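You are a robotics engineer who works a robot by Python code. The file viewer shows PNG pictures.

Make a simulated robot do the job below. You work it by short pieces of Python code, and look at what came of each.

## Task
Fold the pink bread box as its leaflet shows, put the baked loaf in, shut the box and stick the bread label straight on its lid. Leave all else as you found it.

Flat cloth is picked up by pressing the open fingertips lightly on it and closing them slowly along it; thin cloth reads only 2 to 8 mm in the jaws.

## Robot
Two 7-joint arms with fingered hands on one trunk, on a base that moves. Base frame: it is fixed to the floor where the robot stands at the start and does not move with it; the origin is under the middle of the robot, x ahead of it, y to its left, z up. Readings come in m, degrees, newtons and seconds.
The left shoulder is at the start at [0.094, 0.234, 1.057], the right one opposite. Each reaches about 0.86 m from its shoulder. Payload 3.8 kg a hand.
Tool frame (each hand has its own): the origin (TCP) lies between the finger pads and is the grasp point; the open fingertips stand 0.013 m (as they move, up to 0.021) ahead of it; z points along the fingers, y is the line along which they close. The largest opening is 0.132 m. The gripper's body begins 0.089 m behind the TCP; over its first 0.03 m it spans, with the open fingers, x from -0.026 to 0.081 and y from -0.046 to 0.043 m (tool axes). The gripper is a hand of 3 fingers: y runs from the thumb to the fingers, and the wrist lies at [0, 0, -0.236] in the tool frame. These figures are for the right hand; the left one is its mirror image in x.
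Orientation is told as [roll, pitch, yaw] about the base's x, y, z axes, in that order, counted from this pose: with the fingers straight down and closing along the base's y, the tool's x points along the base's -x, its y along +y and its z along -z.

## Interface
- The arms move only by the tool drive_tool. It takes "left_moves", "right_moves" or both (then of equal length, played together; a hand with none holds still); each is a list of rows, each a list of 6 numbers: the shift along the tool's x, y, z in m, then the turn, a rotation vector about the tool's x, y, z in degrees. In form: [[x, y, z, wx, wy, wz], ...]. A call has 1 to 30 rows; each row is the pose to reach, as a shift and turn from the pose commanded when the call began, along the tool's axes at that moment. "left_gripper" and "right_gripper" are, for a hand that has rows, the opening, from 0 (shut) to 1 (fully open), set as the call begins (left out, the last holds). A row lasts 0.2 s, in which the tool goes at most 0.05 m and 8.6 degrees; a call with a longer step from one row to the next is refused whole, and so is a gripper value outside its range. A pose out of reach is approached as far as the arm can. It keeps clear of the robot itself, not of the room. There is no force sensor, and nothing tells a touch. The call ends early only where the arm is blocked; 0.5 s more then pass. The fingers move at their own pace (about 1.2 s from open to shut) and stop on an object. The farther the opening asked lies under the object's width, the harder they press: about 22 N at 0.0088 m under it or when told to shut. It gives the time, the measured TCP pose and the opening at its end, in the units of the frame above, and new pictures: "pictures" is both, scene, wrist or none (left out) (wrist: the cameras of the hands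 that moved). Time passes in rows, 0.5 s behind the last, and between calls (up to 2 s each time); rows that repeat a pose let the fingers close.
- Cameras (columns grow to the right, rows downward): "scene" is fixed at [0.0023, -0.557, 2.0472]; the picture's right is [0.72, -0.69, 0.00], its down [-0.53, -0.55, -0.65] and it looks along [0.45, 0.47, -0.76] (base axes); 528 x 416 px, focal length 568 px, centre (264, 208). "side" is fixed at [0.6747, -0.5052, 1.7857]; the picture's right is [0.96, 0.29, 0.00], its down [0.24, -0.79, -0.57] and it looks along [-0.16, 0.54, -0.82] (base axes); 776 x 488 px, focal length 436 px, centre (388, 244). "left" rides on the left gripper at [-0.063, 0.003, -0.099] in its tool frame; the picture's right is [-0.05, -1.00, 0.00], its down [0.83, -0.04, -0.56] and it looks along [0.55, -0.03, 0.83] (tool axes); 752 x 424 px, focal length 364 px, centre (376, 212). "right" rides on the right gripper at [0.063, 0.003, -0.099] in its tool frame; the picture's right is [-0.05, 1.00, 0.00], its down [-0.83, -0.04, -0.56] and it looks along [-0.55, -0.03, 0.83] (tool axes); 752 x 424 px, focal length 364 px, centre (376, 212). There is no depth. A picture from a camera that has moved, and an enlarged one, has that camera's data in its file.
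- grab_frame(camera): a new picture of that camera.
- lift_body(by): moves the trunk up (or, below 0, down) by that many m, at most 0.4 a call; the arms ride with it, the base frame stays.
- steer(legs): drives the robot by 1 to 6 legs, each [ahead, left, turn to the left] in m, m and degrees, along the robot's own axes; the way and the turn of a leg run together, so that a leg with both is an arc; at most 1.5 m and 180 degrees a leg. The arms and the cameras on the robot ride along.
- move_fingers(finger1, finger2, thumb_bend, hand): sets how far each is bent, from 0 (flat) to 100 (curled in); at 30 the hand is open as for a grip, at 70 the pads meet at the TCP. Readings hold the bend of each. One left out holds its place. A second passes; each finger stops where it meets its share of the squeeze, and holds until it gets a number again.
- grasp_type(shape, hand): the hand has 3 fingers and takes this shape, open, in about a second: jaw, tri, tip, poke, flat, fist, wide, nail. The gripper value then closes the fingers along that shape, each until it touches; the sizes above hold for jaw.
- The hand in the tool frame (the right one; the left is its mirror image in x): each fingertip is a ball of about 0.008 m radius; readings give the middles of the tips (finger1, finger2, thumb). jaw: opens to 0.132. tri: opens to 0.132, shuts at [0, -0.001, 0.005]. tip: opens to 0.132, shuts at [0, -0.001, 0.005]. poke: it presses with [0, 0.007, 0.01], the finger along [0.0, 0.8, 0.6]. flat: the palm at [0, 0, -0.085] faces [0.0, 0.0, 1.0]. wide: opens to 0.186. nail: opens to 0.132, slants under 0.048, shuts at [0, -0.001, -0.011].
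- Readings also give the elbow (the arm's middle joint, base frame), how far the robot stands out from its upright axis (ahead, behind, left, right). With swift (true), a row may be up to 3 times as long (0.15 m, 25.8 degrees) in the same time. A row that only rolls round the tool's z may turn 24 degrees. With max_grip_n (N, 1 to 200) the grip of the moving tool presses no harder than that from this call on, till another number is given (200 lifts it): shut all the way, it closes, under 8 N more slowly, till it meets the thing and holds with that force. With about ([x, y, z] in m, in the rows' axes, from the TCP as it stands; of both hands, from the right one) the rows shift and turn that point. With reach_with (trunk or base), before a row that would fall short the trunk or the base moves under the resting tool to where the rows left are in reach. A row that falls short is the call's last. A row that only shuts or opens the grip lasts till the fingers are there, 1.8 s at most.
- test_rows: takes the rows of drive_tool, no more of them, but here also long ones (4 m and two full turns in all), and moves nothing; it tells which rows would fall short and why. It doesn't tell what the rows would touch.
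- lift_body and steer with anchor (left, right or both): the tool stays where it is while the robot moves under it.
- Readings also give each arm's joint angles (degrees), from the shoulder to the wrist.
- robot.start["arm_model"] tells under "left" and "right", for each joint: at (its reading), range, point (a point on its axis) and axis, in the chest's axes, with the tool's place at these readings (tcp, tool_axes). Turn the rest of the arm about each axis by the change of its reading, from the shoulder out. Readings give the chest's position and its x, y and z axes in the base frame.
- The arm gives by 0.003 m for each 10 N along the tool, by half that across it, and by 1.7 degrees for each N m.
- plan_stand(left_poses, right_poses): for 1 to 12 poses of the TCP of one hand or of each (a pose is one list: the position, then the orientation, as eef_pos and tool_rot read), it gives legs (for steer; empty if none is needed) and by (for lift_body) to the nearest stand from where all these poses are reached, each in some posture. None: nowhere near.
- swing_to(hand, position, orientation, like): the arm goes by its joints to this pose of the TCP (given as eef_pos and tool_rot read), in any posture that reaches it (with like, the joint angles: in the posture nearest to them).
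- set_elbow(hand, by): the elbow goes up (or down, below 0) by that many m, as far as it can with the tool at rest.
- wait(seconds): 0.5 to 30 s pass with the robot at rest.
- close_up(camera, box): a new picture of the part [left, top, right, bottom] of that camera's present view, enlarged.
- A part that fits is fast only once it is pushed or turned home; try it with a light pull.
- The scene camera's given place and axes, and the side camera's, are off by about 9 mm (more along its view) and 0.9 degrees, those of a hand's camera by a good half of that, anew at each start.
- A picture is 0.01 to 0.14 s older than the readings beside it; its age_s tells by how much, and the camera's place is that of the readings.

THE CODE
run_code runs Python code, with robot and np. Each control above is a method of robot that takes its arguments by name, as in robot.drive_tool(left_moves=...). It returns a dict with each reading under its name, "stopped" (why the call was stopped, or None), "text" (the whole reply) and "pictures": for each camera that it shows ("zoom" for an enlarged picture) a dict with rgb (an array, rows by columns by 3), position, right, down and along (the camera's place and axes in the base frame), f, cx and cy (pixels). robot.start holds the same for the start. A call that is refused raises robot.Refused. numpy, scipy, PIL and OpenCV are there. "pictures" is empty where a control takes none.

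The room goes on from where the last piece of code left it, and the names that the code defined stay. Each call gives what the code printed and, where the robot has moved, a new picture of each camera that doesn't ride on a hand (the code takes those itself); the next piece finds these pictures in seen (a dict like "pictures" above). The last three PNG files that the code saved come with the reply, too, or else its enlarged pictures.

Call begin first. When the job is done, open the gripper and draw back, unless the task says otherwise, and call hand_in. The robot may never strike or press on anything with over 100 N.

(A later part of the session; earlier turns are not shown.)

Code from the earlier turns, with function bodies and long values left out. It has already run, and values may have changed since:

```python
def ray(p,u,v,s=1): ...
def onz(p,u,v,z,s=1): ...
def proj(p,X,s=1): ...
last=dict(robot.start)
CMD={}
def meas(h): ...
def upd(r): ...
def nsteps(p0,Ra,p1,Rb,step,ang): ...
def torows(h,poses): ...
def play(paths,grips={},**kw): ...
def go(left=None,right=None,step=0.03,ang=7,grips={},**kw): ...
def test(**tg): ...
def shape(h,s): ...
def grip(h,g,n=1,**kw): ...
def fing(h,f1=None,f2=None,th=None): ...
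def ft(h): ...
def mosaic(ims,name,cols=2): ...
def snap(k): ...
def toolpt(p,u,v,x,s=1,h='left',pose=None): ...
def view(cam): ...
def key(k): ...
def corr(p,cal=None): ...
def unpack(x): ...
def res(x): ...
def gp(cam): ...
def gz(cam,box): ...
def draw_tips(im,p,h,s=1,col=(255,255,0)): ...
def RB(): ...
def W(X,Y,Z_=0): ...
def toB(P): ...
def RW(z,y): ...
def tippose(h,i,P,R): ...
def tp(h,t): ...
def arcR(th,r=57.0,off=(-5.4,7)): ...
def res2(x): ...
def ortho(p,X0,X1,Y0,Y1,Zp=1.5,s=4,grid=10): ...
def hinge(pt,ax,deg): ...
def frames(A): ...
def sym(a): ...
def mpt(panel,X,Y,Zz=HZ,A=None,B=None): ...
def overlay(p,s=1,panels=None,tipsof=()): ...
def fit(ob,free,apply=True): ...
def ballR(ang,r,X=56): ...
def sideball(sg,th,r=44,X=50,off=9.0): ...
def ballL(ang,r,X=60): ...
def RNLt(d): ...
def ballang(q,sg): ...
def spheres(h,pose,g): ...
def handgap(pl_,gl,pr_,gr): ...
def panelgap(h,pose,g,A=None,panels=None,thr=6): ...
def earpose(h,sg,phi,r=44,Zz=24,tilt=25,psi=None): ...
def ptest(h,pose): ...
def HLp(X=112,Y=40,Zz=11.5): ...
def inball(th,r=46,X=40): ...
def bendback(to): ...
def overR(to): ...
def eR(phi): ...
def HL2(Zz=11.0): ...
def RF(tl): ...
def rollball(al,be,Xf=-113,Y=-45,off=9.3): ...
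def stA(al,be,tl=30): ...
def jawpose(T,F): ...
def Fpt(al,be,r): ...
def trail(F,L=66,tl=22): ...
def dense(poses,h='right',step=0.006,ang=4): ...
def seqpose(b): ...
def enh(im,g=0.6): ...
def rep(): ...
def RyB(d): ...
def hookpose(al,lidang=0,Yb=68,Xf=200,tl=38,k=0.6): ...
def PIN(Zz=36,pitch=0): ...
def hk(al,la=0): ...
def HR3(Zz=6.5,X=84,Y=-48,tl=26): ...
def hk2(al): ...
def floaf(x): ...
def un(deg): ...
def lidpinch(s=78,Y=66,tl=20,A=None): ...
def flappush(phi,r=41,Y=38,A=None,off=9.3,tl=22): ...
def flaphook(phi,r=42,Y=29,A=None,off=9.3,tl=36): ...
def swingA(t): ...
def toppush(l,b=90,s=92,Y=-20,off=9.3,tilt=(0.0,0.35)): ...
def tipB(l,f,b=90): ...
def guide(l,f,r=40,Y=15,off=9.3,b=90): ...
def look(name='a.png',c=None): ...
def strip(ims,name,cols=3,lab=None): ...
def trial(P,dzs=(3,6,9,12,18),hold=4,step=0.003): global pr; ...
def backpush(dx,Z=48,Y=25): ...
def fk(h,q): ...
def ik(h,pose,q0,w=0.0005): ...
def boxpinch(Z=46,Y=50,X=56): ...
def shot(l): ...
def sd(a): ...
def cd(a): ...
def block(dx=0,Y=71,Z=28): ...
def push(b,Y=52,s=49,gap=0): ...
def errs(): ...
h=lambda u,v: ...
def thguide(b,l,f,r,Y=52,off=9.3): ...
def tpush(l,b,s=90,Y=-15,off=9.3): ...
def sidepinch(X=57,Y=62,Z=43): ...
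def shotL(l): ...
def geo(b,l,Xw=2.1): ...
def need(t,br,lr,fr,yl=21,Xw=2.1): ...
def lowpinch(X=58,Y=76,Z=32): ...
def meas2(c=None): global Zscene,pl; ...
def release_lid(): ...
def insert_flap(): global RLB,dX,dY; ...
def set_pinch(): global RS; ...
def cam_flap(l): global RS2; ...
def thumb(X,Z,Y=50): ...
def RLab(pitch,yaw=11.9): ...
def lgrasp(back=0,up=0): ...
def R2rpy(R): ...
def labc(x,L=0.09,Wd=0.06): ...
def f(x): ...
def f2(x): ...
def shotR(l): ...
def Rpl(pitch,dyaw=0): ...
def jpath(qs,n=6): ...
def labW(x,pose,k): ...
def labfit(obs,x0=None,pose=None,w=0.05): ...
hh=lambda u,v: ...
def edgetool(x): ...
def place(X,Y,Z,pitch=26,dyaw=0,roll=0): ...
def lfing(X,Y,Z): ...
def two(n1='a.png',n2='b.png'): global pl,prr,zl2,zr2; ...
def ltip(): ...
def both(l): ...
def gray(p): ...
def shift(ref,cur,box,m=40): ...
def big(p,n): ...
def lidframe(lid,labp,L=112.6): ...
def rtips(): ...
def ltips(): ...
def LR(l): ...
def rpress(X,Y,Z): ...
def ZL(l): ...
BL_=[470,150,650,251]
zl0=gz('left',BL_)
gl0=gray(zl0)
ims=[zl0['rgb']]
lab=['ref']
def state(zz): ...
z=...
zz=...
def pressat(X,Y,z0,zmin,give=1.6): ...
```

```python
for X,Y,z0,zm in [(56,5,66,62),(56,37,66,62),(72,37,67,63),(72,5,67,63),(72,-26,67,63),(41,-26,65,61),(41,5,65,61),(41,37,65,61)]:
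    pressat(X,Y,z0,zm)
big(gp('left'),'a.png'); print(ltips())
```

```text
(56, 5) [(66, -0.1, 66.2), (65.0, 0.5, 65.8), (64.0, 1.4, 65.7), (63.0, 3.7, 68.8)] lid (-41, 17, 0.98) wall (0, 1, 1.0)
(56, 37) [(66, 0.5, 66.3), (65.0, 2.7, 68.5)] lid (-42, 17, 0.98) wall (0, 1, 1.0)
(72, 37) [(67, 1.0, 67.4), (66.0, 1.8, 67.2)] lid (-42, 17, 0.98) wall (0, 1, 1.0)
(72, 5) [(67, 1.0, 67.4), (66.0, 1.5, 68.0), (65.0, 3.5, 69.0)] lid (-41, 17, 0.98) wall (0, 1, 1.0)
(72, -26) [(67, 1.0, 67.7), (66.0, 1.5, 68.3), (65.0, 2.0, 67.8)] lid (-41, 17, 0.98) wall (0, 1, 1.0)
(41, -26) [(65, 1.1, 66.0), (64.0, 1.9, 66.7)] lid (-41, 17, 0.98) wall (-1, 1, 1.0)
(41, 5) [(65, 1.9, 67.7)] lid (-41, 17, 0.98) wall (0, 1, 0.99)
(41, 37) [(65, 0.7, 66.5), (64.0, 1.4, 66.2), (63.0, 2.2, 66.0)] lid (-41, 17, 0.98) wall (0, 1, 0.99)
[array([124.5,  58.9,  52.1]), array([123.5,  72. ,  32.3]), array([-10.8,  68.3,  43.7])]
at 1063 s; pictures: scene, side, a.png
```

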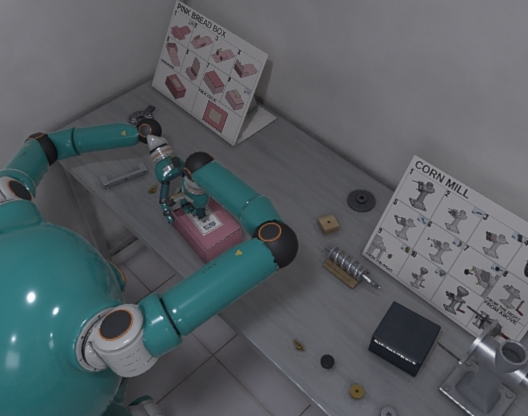

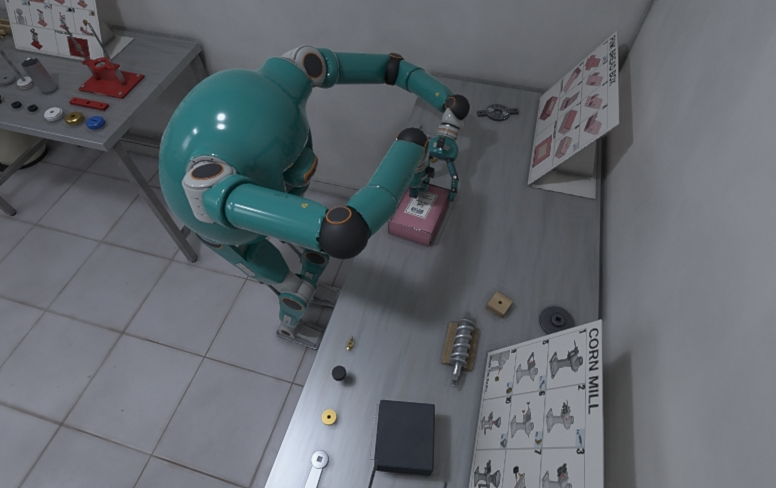

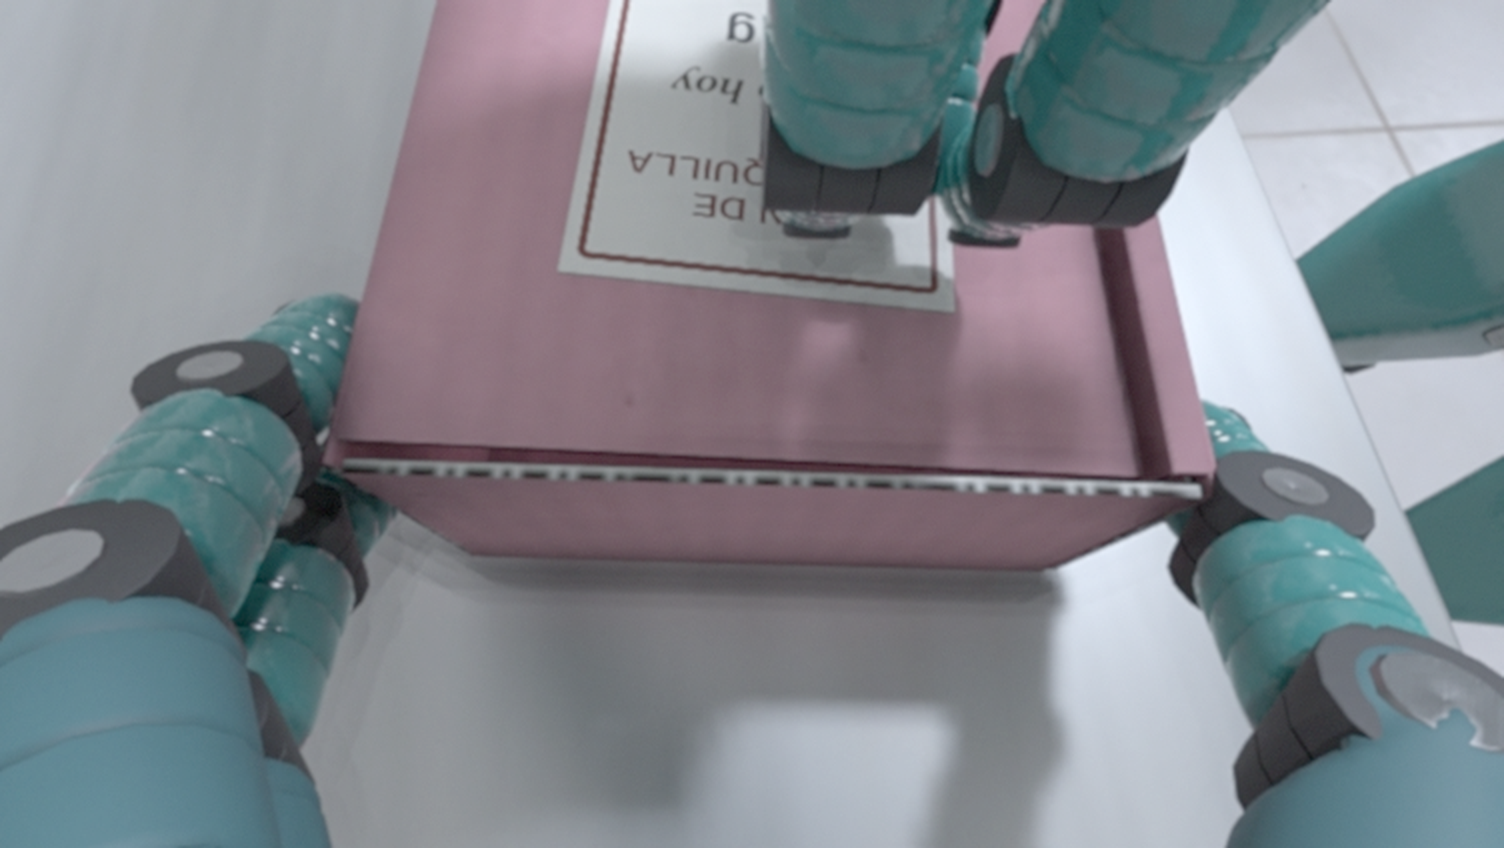

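```python
play({'right':dense([rpress(45,-15,73),rpress(45,-15,70)],'right',0.005,4)}); print(rtips())
ims=[];lab=[]; ZZ={}
def ZL(l):
    a=gz('left',[470,170,650,271]); b=gz('left',[110,170,290,271]); ZZ[l]=(a,b); ims.extend([b['rgb'],a['rgb']]); lab.extend([l,l])
ZL('14N')
grip('left',0.662,3,max_grip_n=3); ZL('0.662'); print(last['left_finger_gap'])
grip('left',0.69,3); ZL('0.69'); print(last['left_finger_gap'])
strip(ims,'a.png',2,lab)
```

```text
[array([32.2, -9.3, 71. ]), array([56. , -8.4, 71.2]), array([ 44.4, -15.9,  71.3])]
0.1228
0.1297
at 1071 s; pictures: scene, side, a.png
```

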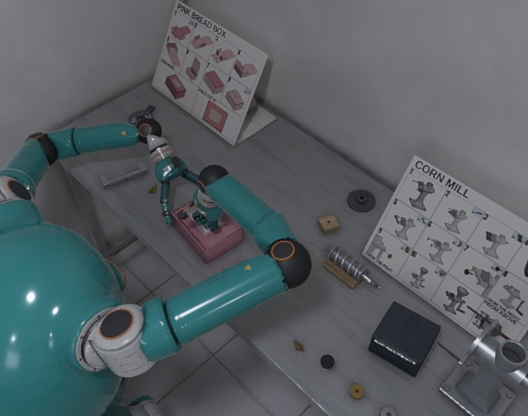

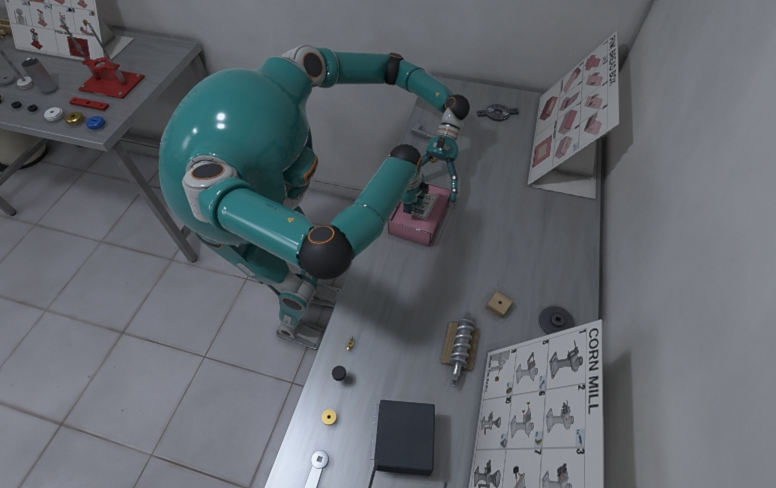

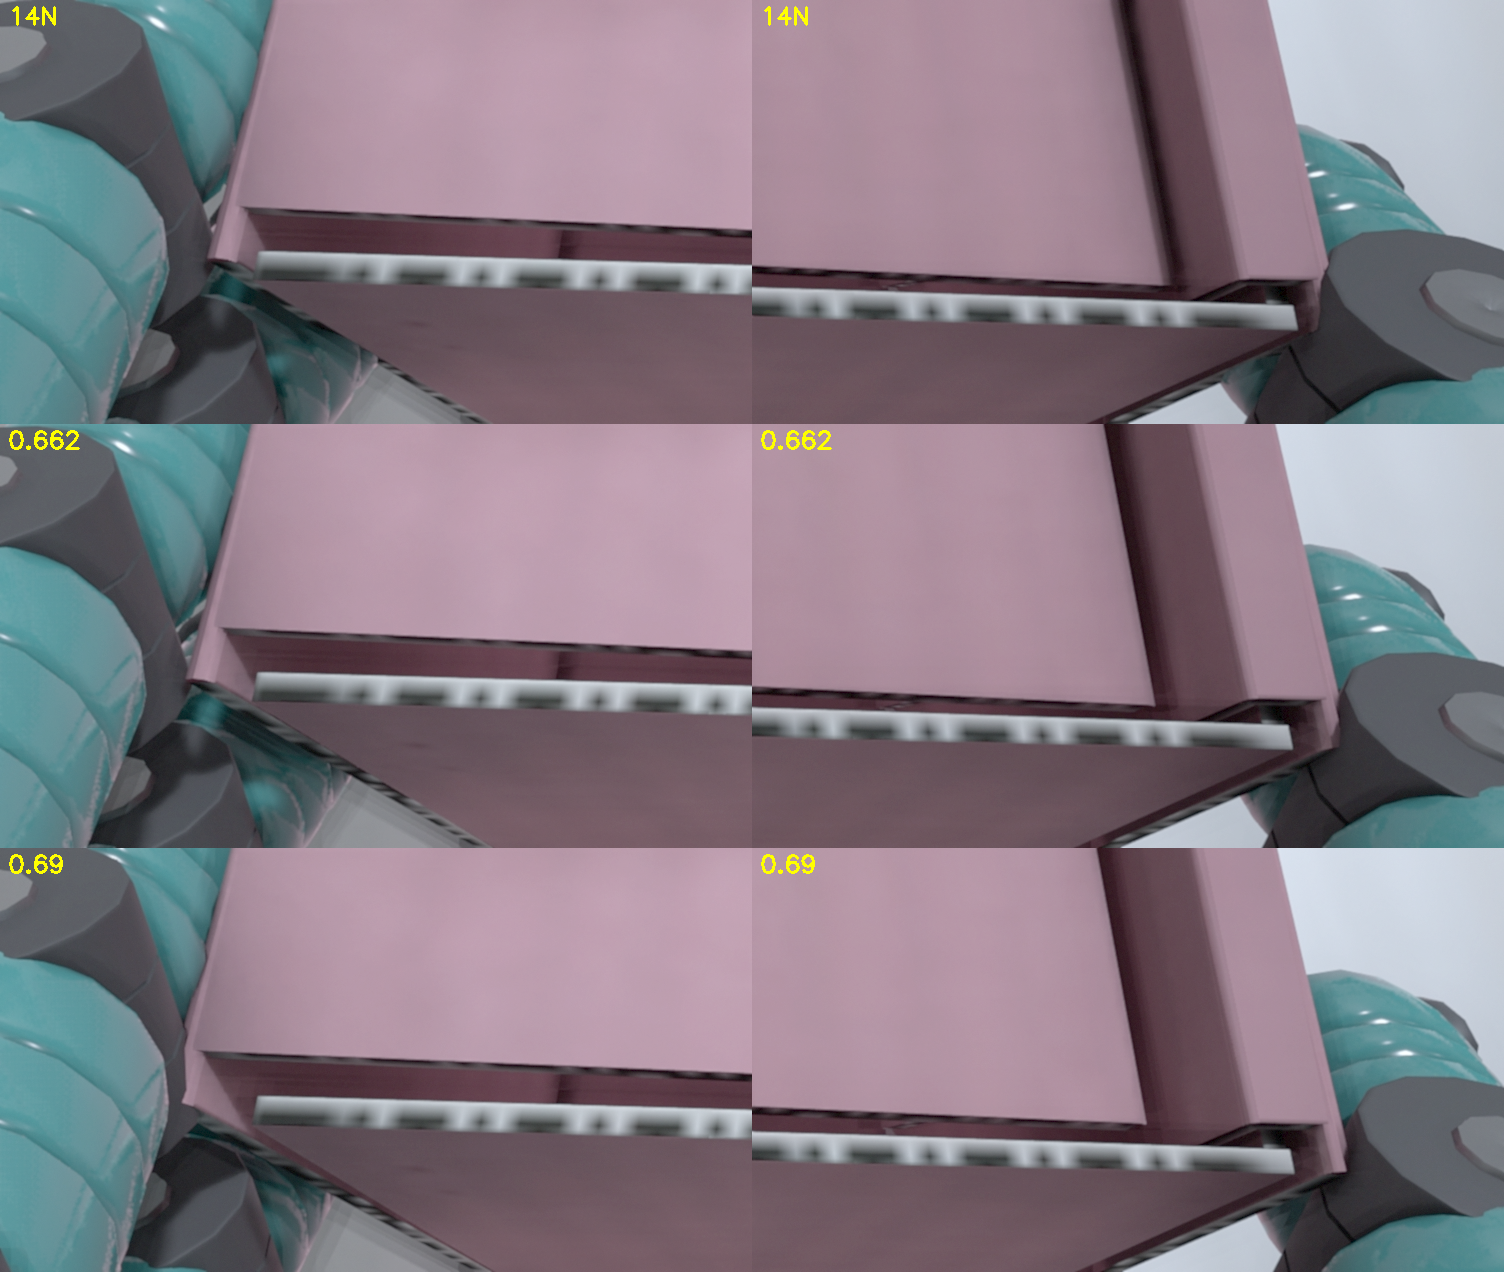

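```python
def angs(l,bc,fc,wl,wr):
    a,b=ZZ[l]
    # side wall's two top corners give the box's place; lid corners give the lid
    PB=toB(onz(b,*bc,0.8205+0.0608)); WL=toB(onz(b,*wl,0.8205+0.060)); WR=toB(onz(a,*wr,0.8205+0.060))
    c,d=ray(a,*fc); p0=onz(b,*bc,0.8205+0.0608)
    ts=np.linspace(0.08,0.16,8001); P=c+ts[:,None]*d/np.linalg.norm(d); i=np.argmin(abs(np.linalg.norm(P-p0,axis=1)-LL)); PF=toB(P[i])
    lean=np.degrees(np.arctan2(PB[0]-WL[0]-OFF,60)); tilt=np.degrees(np.arcsin((PF[2]-PB[2])/112.6))
    print(l,'back corner',PB.round(1),'wall',WL.round(1),WR.round(1),'front',PF.round(1),'back',round(90-lean,1),'tilt',round(tilt,1),'hinge',round(90+lean-tilt,1))
LL=0.1126; OFF=1.0
angs('14N',(243,207),(418,286),(259,252),(541,305))
angs('0.662',(222,204),(403,282),(257,249),(536,302))
angs('0.69',(200,203),(394,276),(258,248),(537,302))
ims=[];lab=[]
grip('left',0.72,3); ZL('0.72'); print(last['left_finger_gap'],rtips())
strip(ims,'a.png',2,lab)
```

```text
14N back corner [116.7  76.   60.8] wall [115.5  78.7  60. ] [ 0.9 77.9 60. ] front [ 4.4 74.4 52.5] back 89.8 tilt -4.2 hinge 94.4
0.662 back corner [116.9  75.5  60.8] wall [114.6  78.1  60. ] [ 2.7 77.6 60. ] front [ 4.9 73.1 49.5] back 88.7 tilt -5.7 hinge 97.0
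0.69 back corner [118.3  75.5  60.8] wall [114.6  78.   60. ] [ 2.7 77.5 60. ] front [ 6.2 72.9 50.5] back 87.4 tilt -5.2 hinge 97.8
0.1315 [array([32.2, -9.3, 71.1]), array([56. , -8.4, 71.3]), array([ 45.3, -16.5,  70.2])]
at 1075 s; pictures: scene, side, a.png
```

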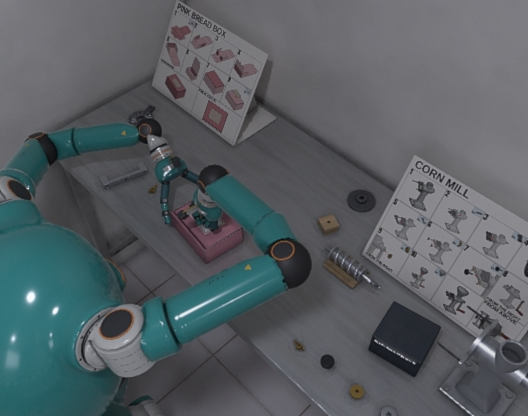

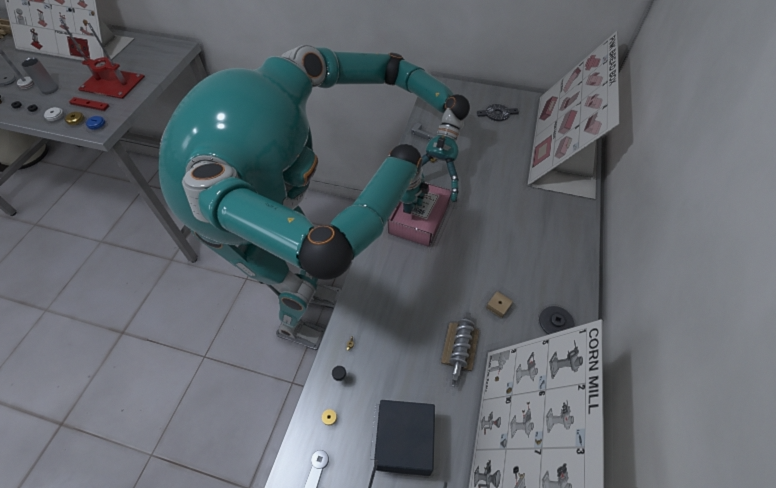

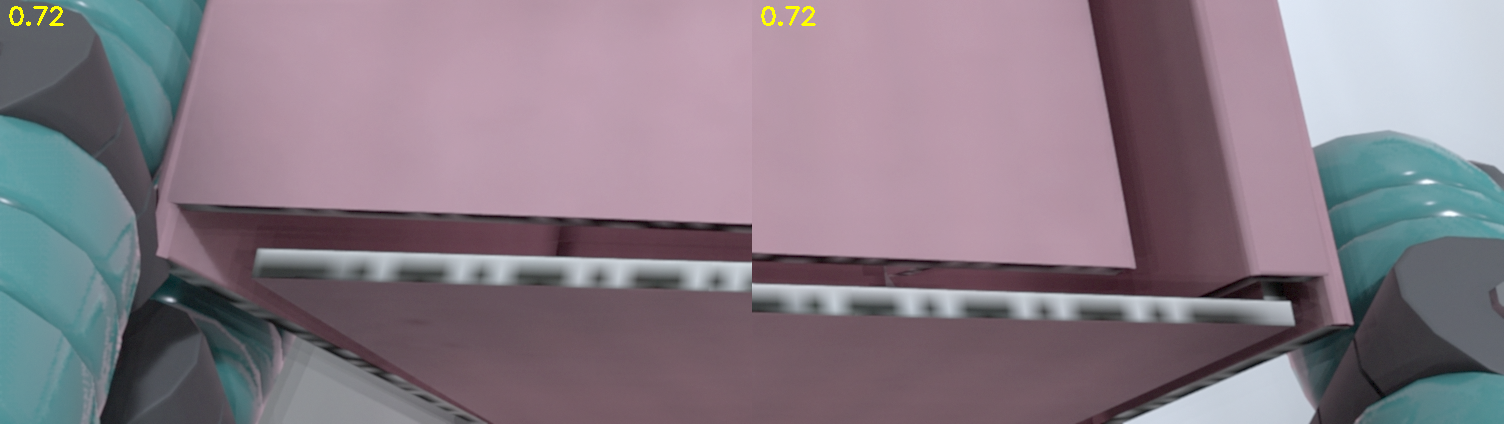

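```python
pl=gp('left')
def full(z,uv): return np.array([pl['cx']+(uv[0]-z['cx'])*pl['f']/z['f'], pl['cy']+(uv[1]-z['cy'])*pl['f']/z['f']])
print({k:ZZ['0.72'][0][k] for k in ('f','cx','cy','along')},pl['along'],pl['f'])
def angs(l,bc,fc,wl,wr,ref=None):
    a,b=ZZ[l]
    F=lambda z,uv: proj(pl,z['position']+ray(z,*uv)[1]) if False else full(z,uv)
    WL=onz(pl,*F(b,wl),0.8205+0.060); WR=onz(pl,*F(a,wr),0.8205+0.060); ex=(WL-WR)/np.linalg.norm(WL-WR); ey=np.cross([0,0,1],ex)
    p0=onz(pl,*F(b,bc),0.8205+0.0608)
    c,d=ray(pl,*F(a,fc)); d=d/np.linalg.norm(d)
    ts=np.linspace(0.08,0.16,8001); P=c+ts[:,None]*d; i=np.argmin(abs(np.linalg.norm(P-p0,axis=1)-LL)); j=np.argmin(abs((P-p0)@ey))
    lean=np.degrees(np.arctan2((p0-WL)@ex*1000-OFF,60)); t1=np.degrees(np.arcsin((P[i][2]-p0[2])/LL)); t2=np.degrees(np.arcsin((P[j][2]-p0[2])/LL))
    print(l,'wall len',round(np.linalg.norm(WL-WR)*1000,1),'back',round(90-lean,1),'tilt(len)',round(t1,1),'tilt(edge)',round(t2,1))
angs('14N',(243,207),(418,286),(259,252),(541,305))
angs('0.662',(222,204),(403,282),(257,249),(536,302))
angs('0.69',(200,203),(394,276),(258,248),(537,302))
angs('0.72',(173,202),(383,268),(257,249),(538,301))
```

```text
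{'f': 1521.6, 'cx': -392.7, 'cy': 176.5, 'along': array([-0.0643, -0.361 , -0.9304])} [-0.0643 -0.361  -0.9305] 364.2
14N wall len 112.0 back 89.8 tilt(len) -6.0 tilt(edge) -2.9
0.662 wall len 111.9 back 88.7 tilt(len) -5.8 tilt(edge) -2.7
0.69 wall len 111.9 back 87.4 tilt(len) -5.2 tilt(edge) -2.1
0.72 wall len 112.0 back 85.9 tilt(len) -4.5 tilt(edge) -1.5
at 1077 s; pictures: none, as the robot has not moved
```

```python
ims=[];lab=[]
grip('left',0.662,3); ZL('c1')
grip('left',0.69,3); grip('left',0.72,3); ZL('o1')
strip(ims,'a.png',2,lab); print(rtips())
```

```text
[array([32.2, -9.3, 71.1]), array([56. , -8.4, 71.3]), array([ 45.3, -16.5,  70.2])]
at 1083 s; pictures: scene, side, a.png
```

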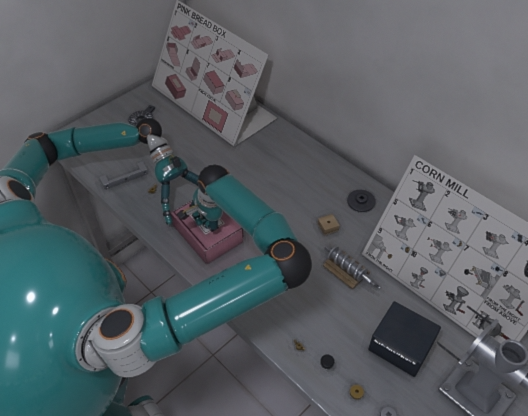

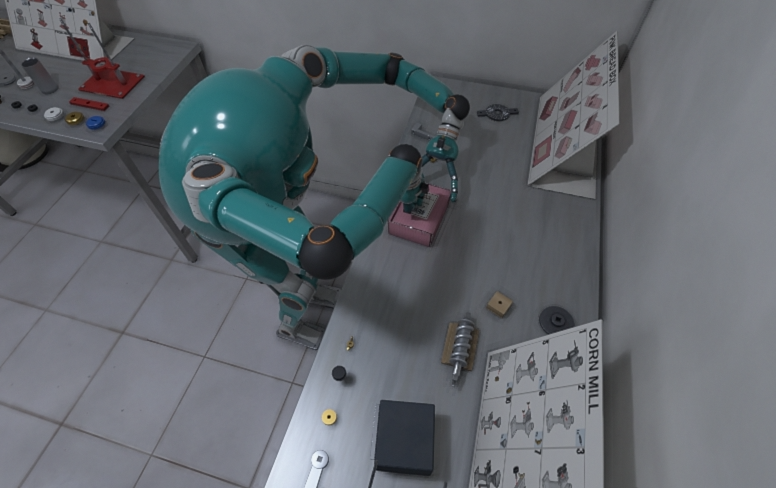

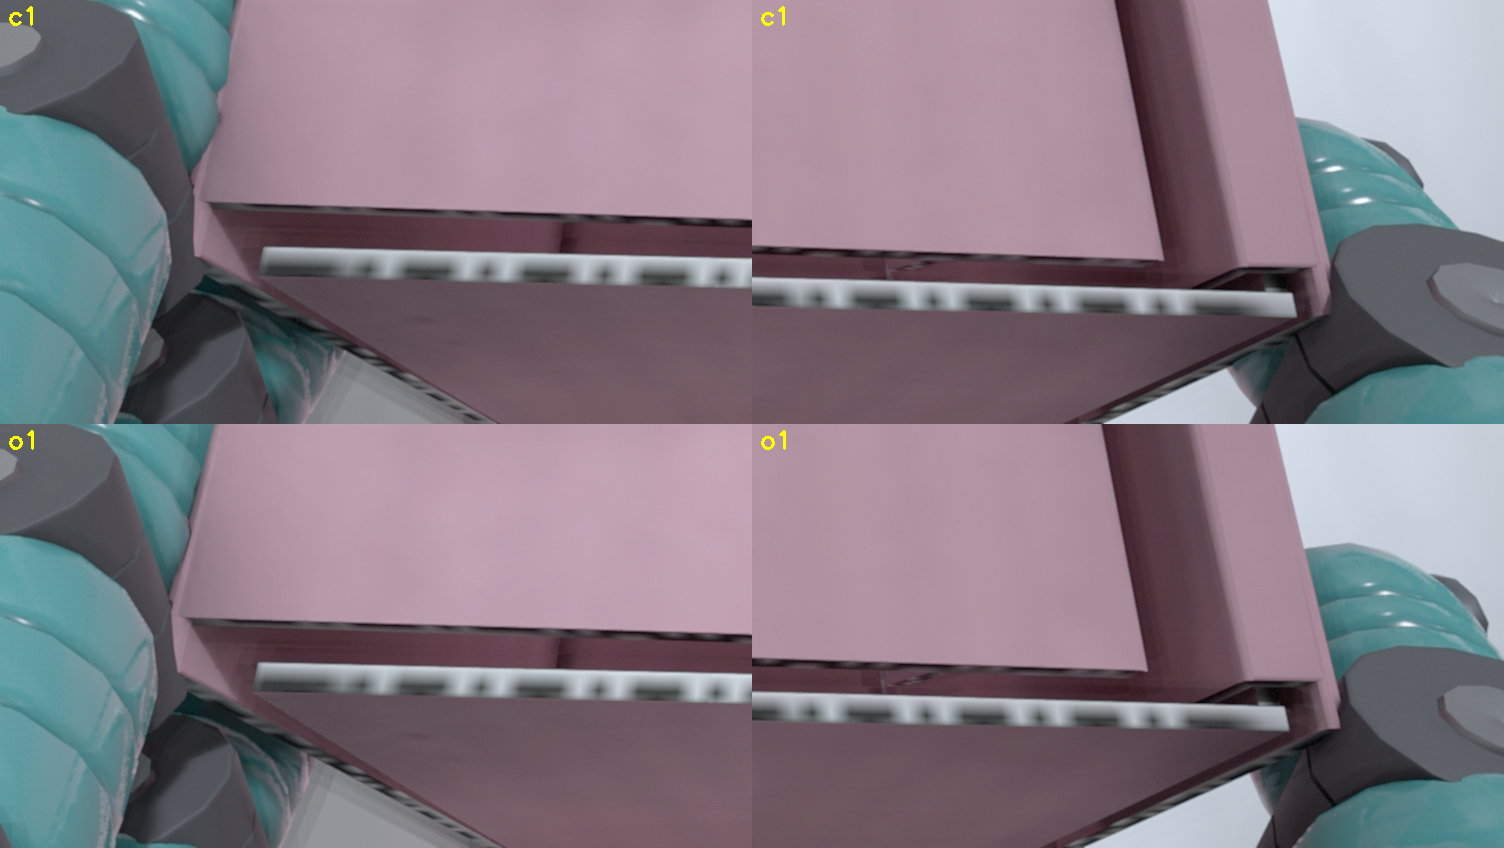

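```python
angs('c1',(206,201),(411,261),(263,247),(540,293))
angs('o1',(186,194),(395,247),(258,239),(533,283))
ims=[];lab=[]
for i in (2,3):
    grip('left',0.655,3); grip('left',0.69,3); grip('left',0.73,3); ZL('o%d'%i)
strip(ims,'a.png',2,lab); print(rtips(),ltips())
```

```text
c1 wall len 111.9 back 87.5 tilt(len) -4.4 tilt(edge) -1.4
o1 wall len 112.0 back 86.6 tilt(len) -4.1 tilt(edge) -0.9
[array([32.2, -9.3, 71.2]), array([56. , -8.4, 71.4]), array([ 45.3, -16.5,  70.3])] [array([133.1,  59.1,  53.1]), array([132.2,  71.6,  33.6]), array([-20.2,  69.9,  43.9])]
at 1094 s; pictures: scene, side, a.png
```

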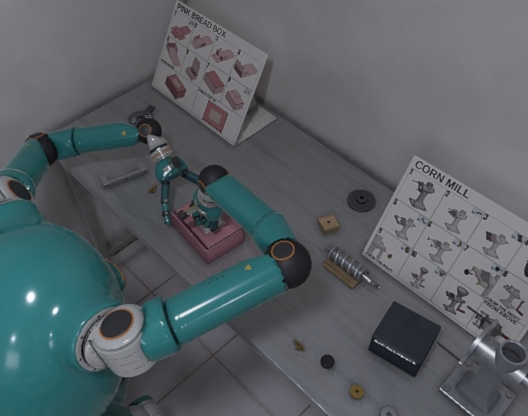

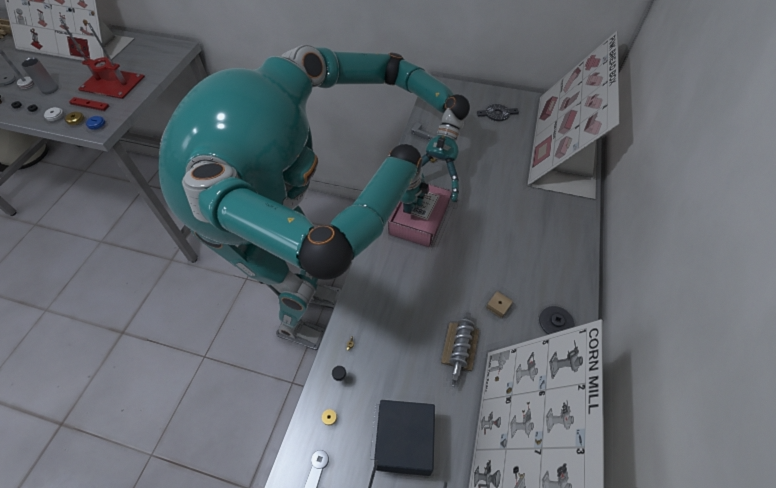

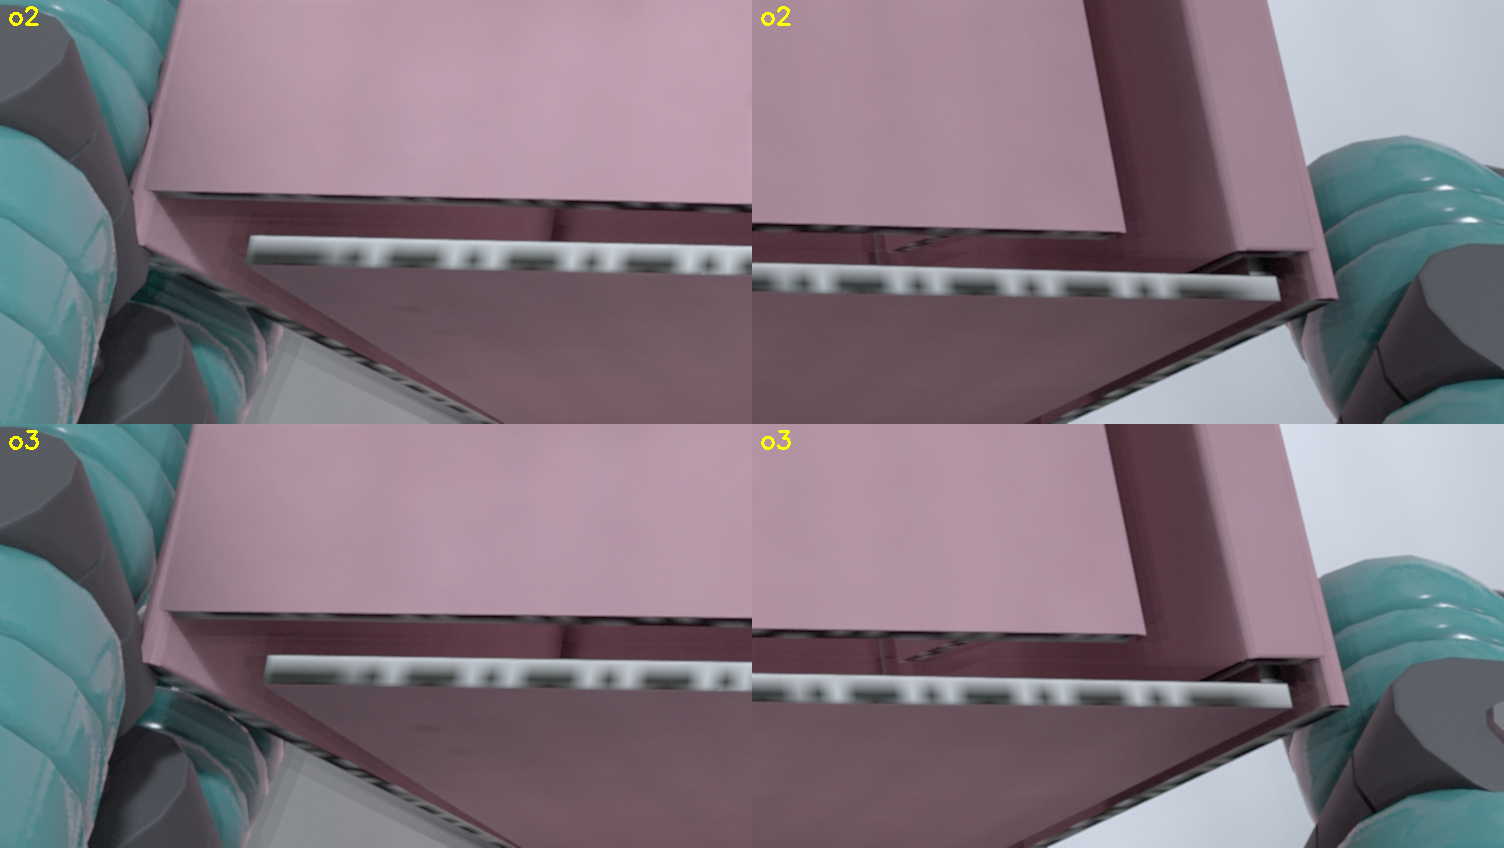

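```python
angs('o2',(151,191),(374,233),(251,235),(524,277))
angs('o3',(166,187),(394,211),(268,231),(535,262))
big(gp('left'),'a.png'); big(gp('right'),'b.png')
```

```text
o2 wall len 112.0 back 85.0 tilt(len) -3.4 tilt(edge) 0.0
o3 wall len 111.9 back 84.9 tilt(len) -2.7 tilt(edge) 0.7
at 1097 s; pictures: a.png, b.png
```

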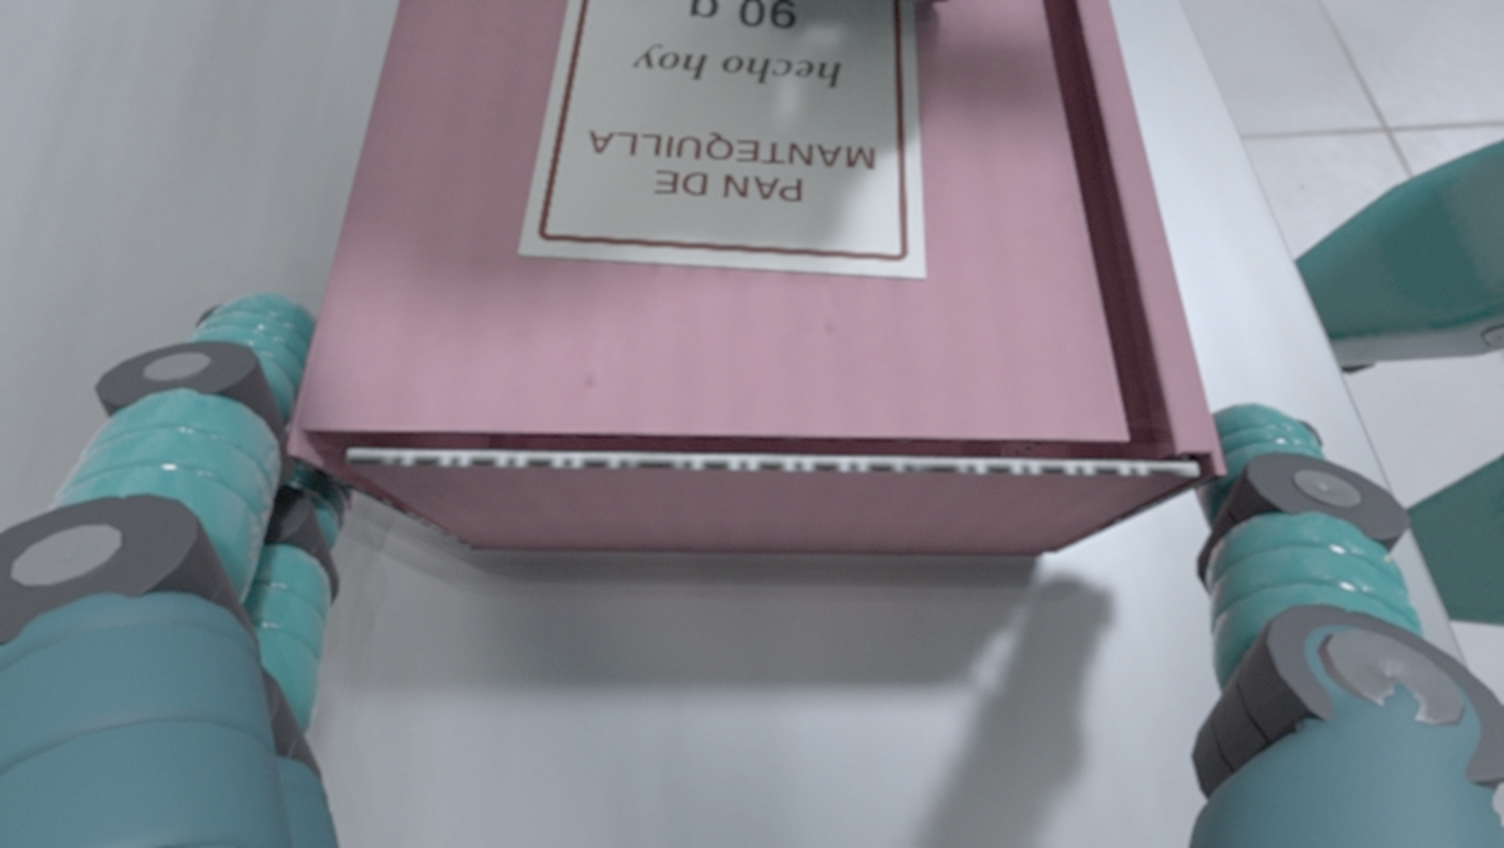

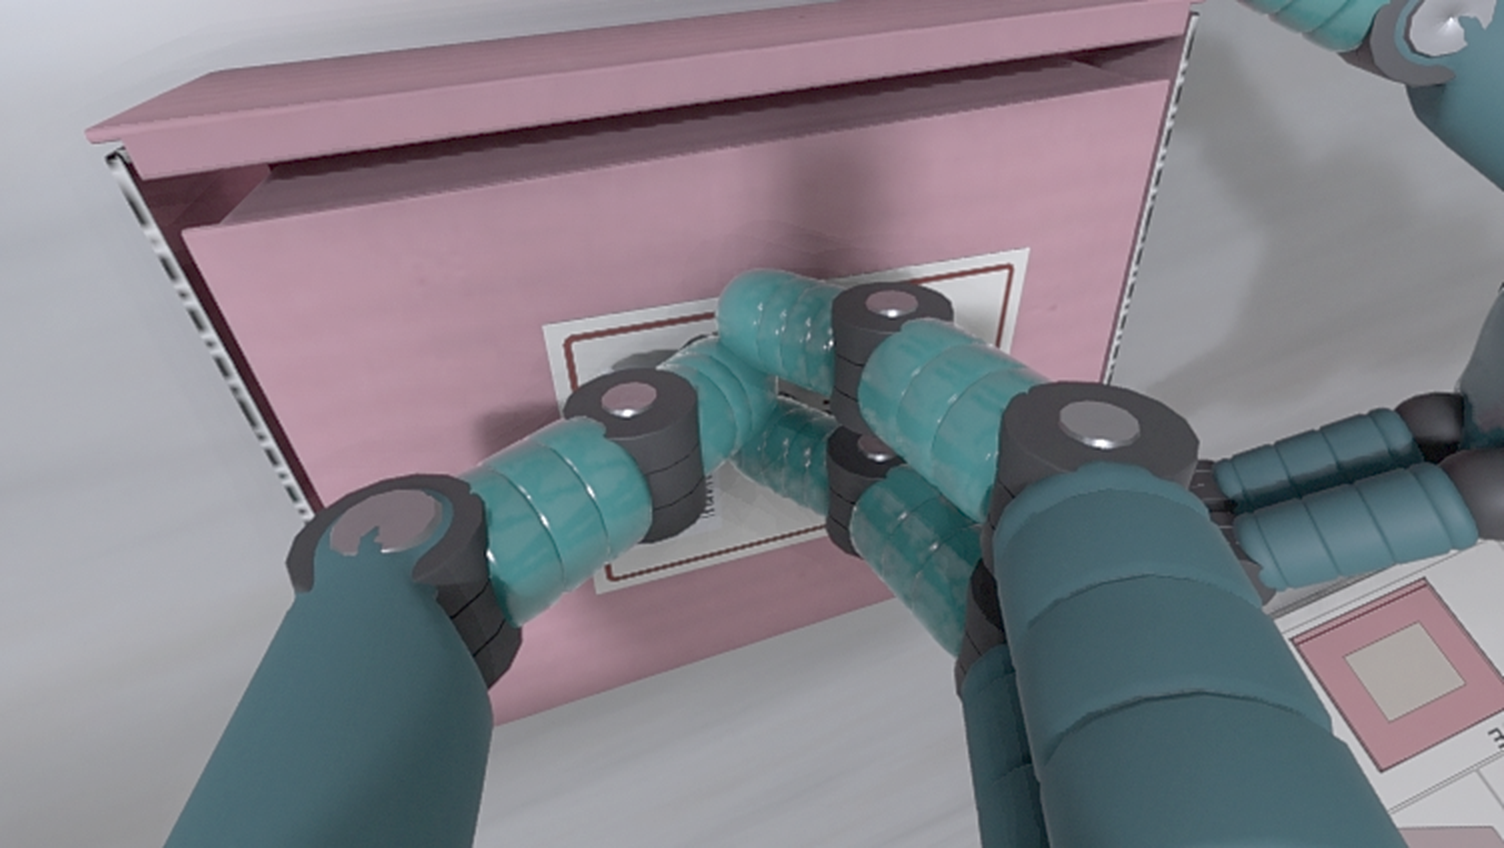

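```python
ims=[];lab=[]
grip('left',0.655,3); grip('left',0.69,3); grip('left',0.73,3); ZL('o4')
grip('left',0.77,3); grip('left',0.86,3); ZL('free')
strip(ims,'a.png',2,lab); print(rtips(),ltips())
```

```text
[array([32.2, -9.3, 71.2]), array([56. , -8.4, 71.4]), array([ 45.3, -16.5,  70.3])] [array([145.2,  66. ,  57.2]), array([144.7,  79.5,  38. ]), array([-33.4,  75.5,  48.4])]
at 1111 s; pictures: scene, side, a.png
```

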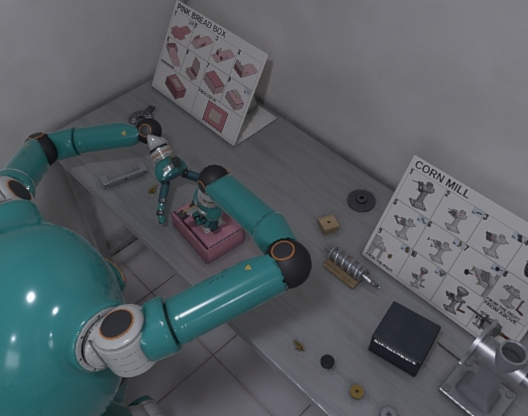

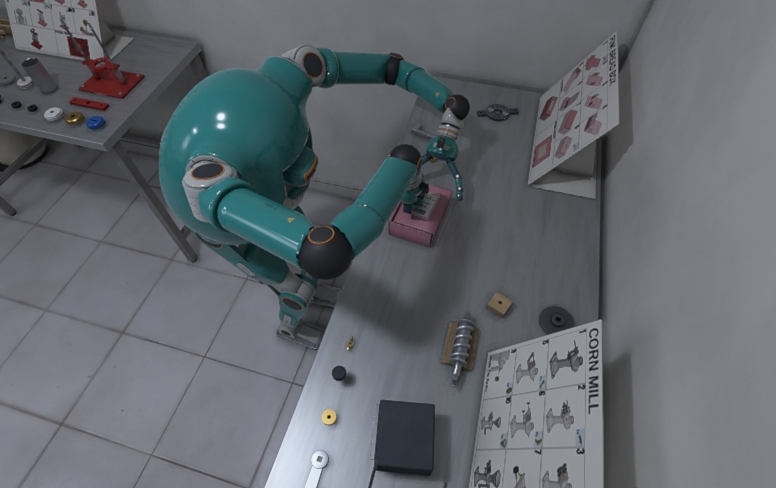

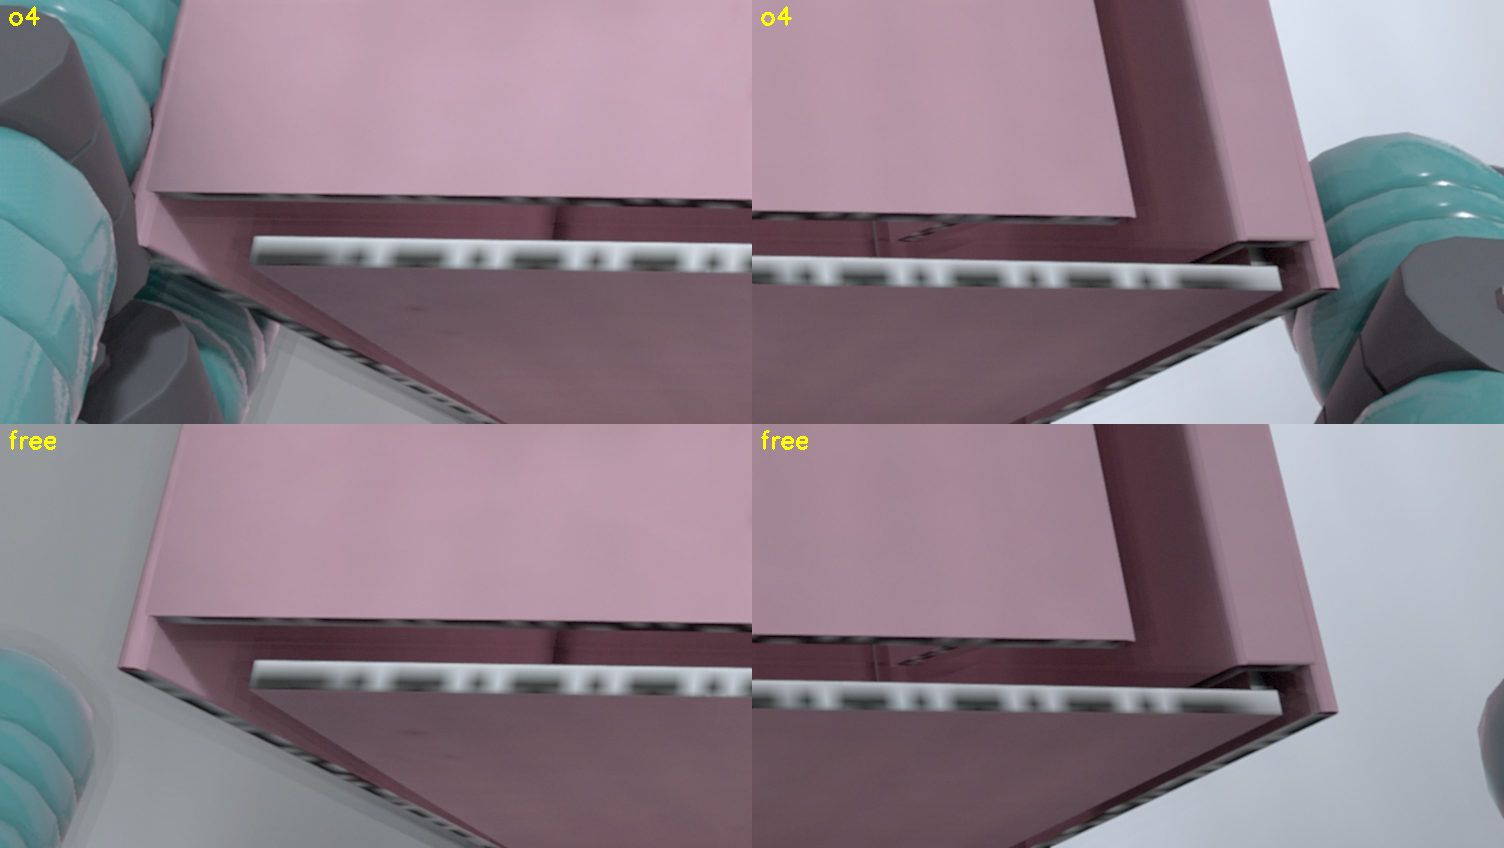

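```python
angs('free',(150,191),(383,216),(255,236),(526,266))
ims=[];lab=[]
play({'right':dense([rpress(45,-15,72)],'right',0.0005,4)}); ZL('up2')
play({'right':dense([rpress(45,-15,75)],'right',0.0007,4)})
play({'right':dense([rpress(45,-15,90)],'right',0.003,4)}); ZL('up20')
upd(robot.wait(seconds=15)); ZL('15s')
strip(ims,'a.png',2,lab)
```

```text
free wall len 112.0 back 84.7 tilt(len) -2.7 tilt(edge) 0.5
at 1133 s; pictures: scene, side, a.png
```

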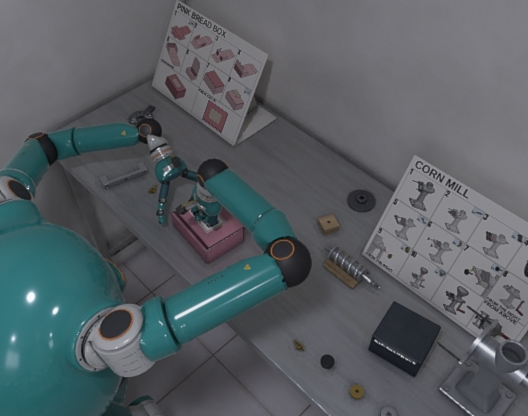

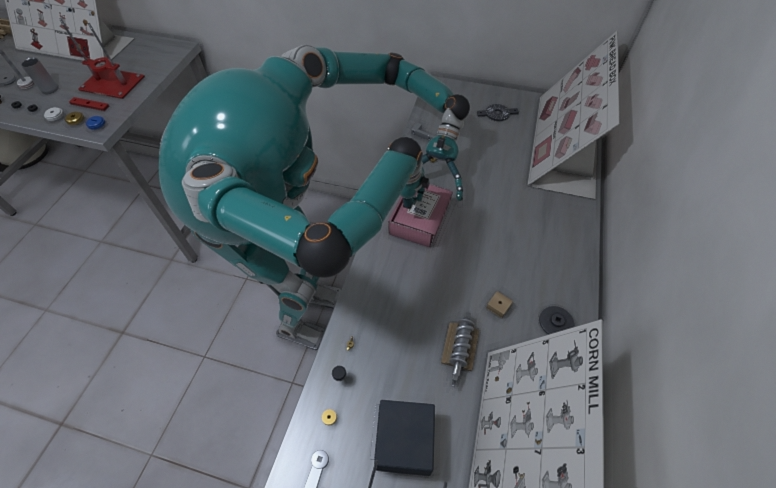

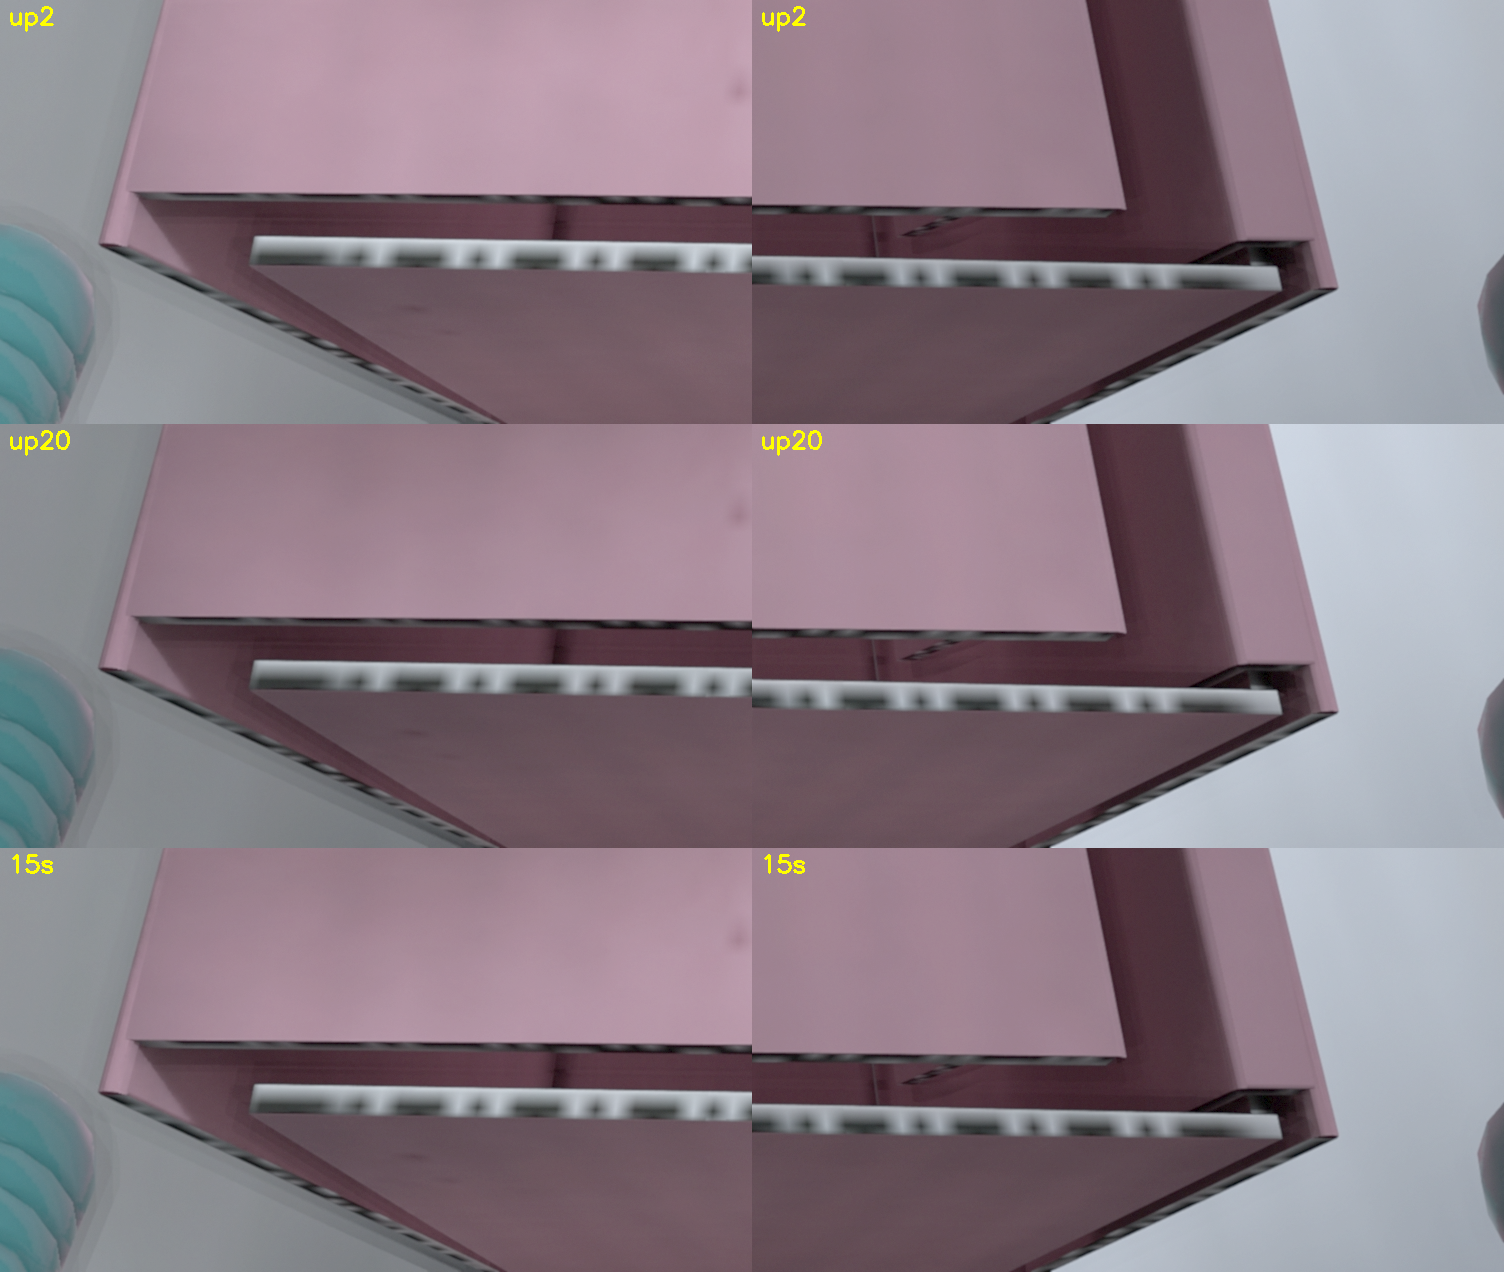

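```python
angs('15s',(132,192),(374,209),(255,236),(526,266))
big(gp('left'),'a.png'); big(gp('right'),'b.png')
```

```text
15s wall len 112.0 back 83.7 tilt(len) -2.2 tilt(edge) 1.3
at 1136 s; pictures: a.png, b.png
```

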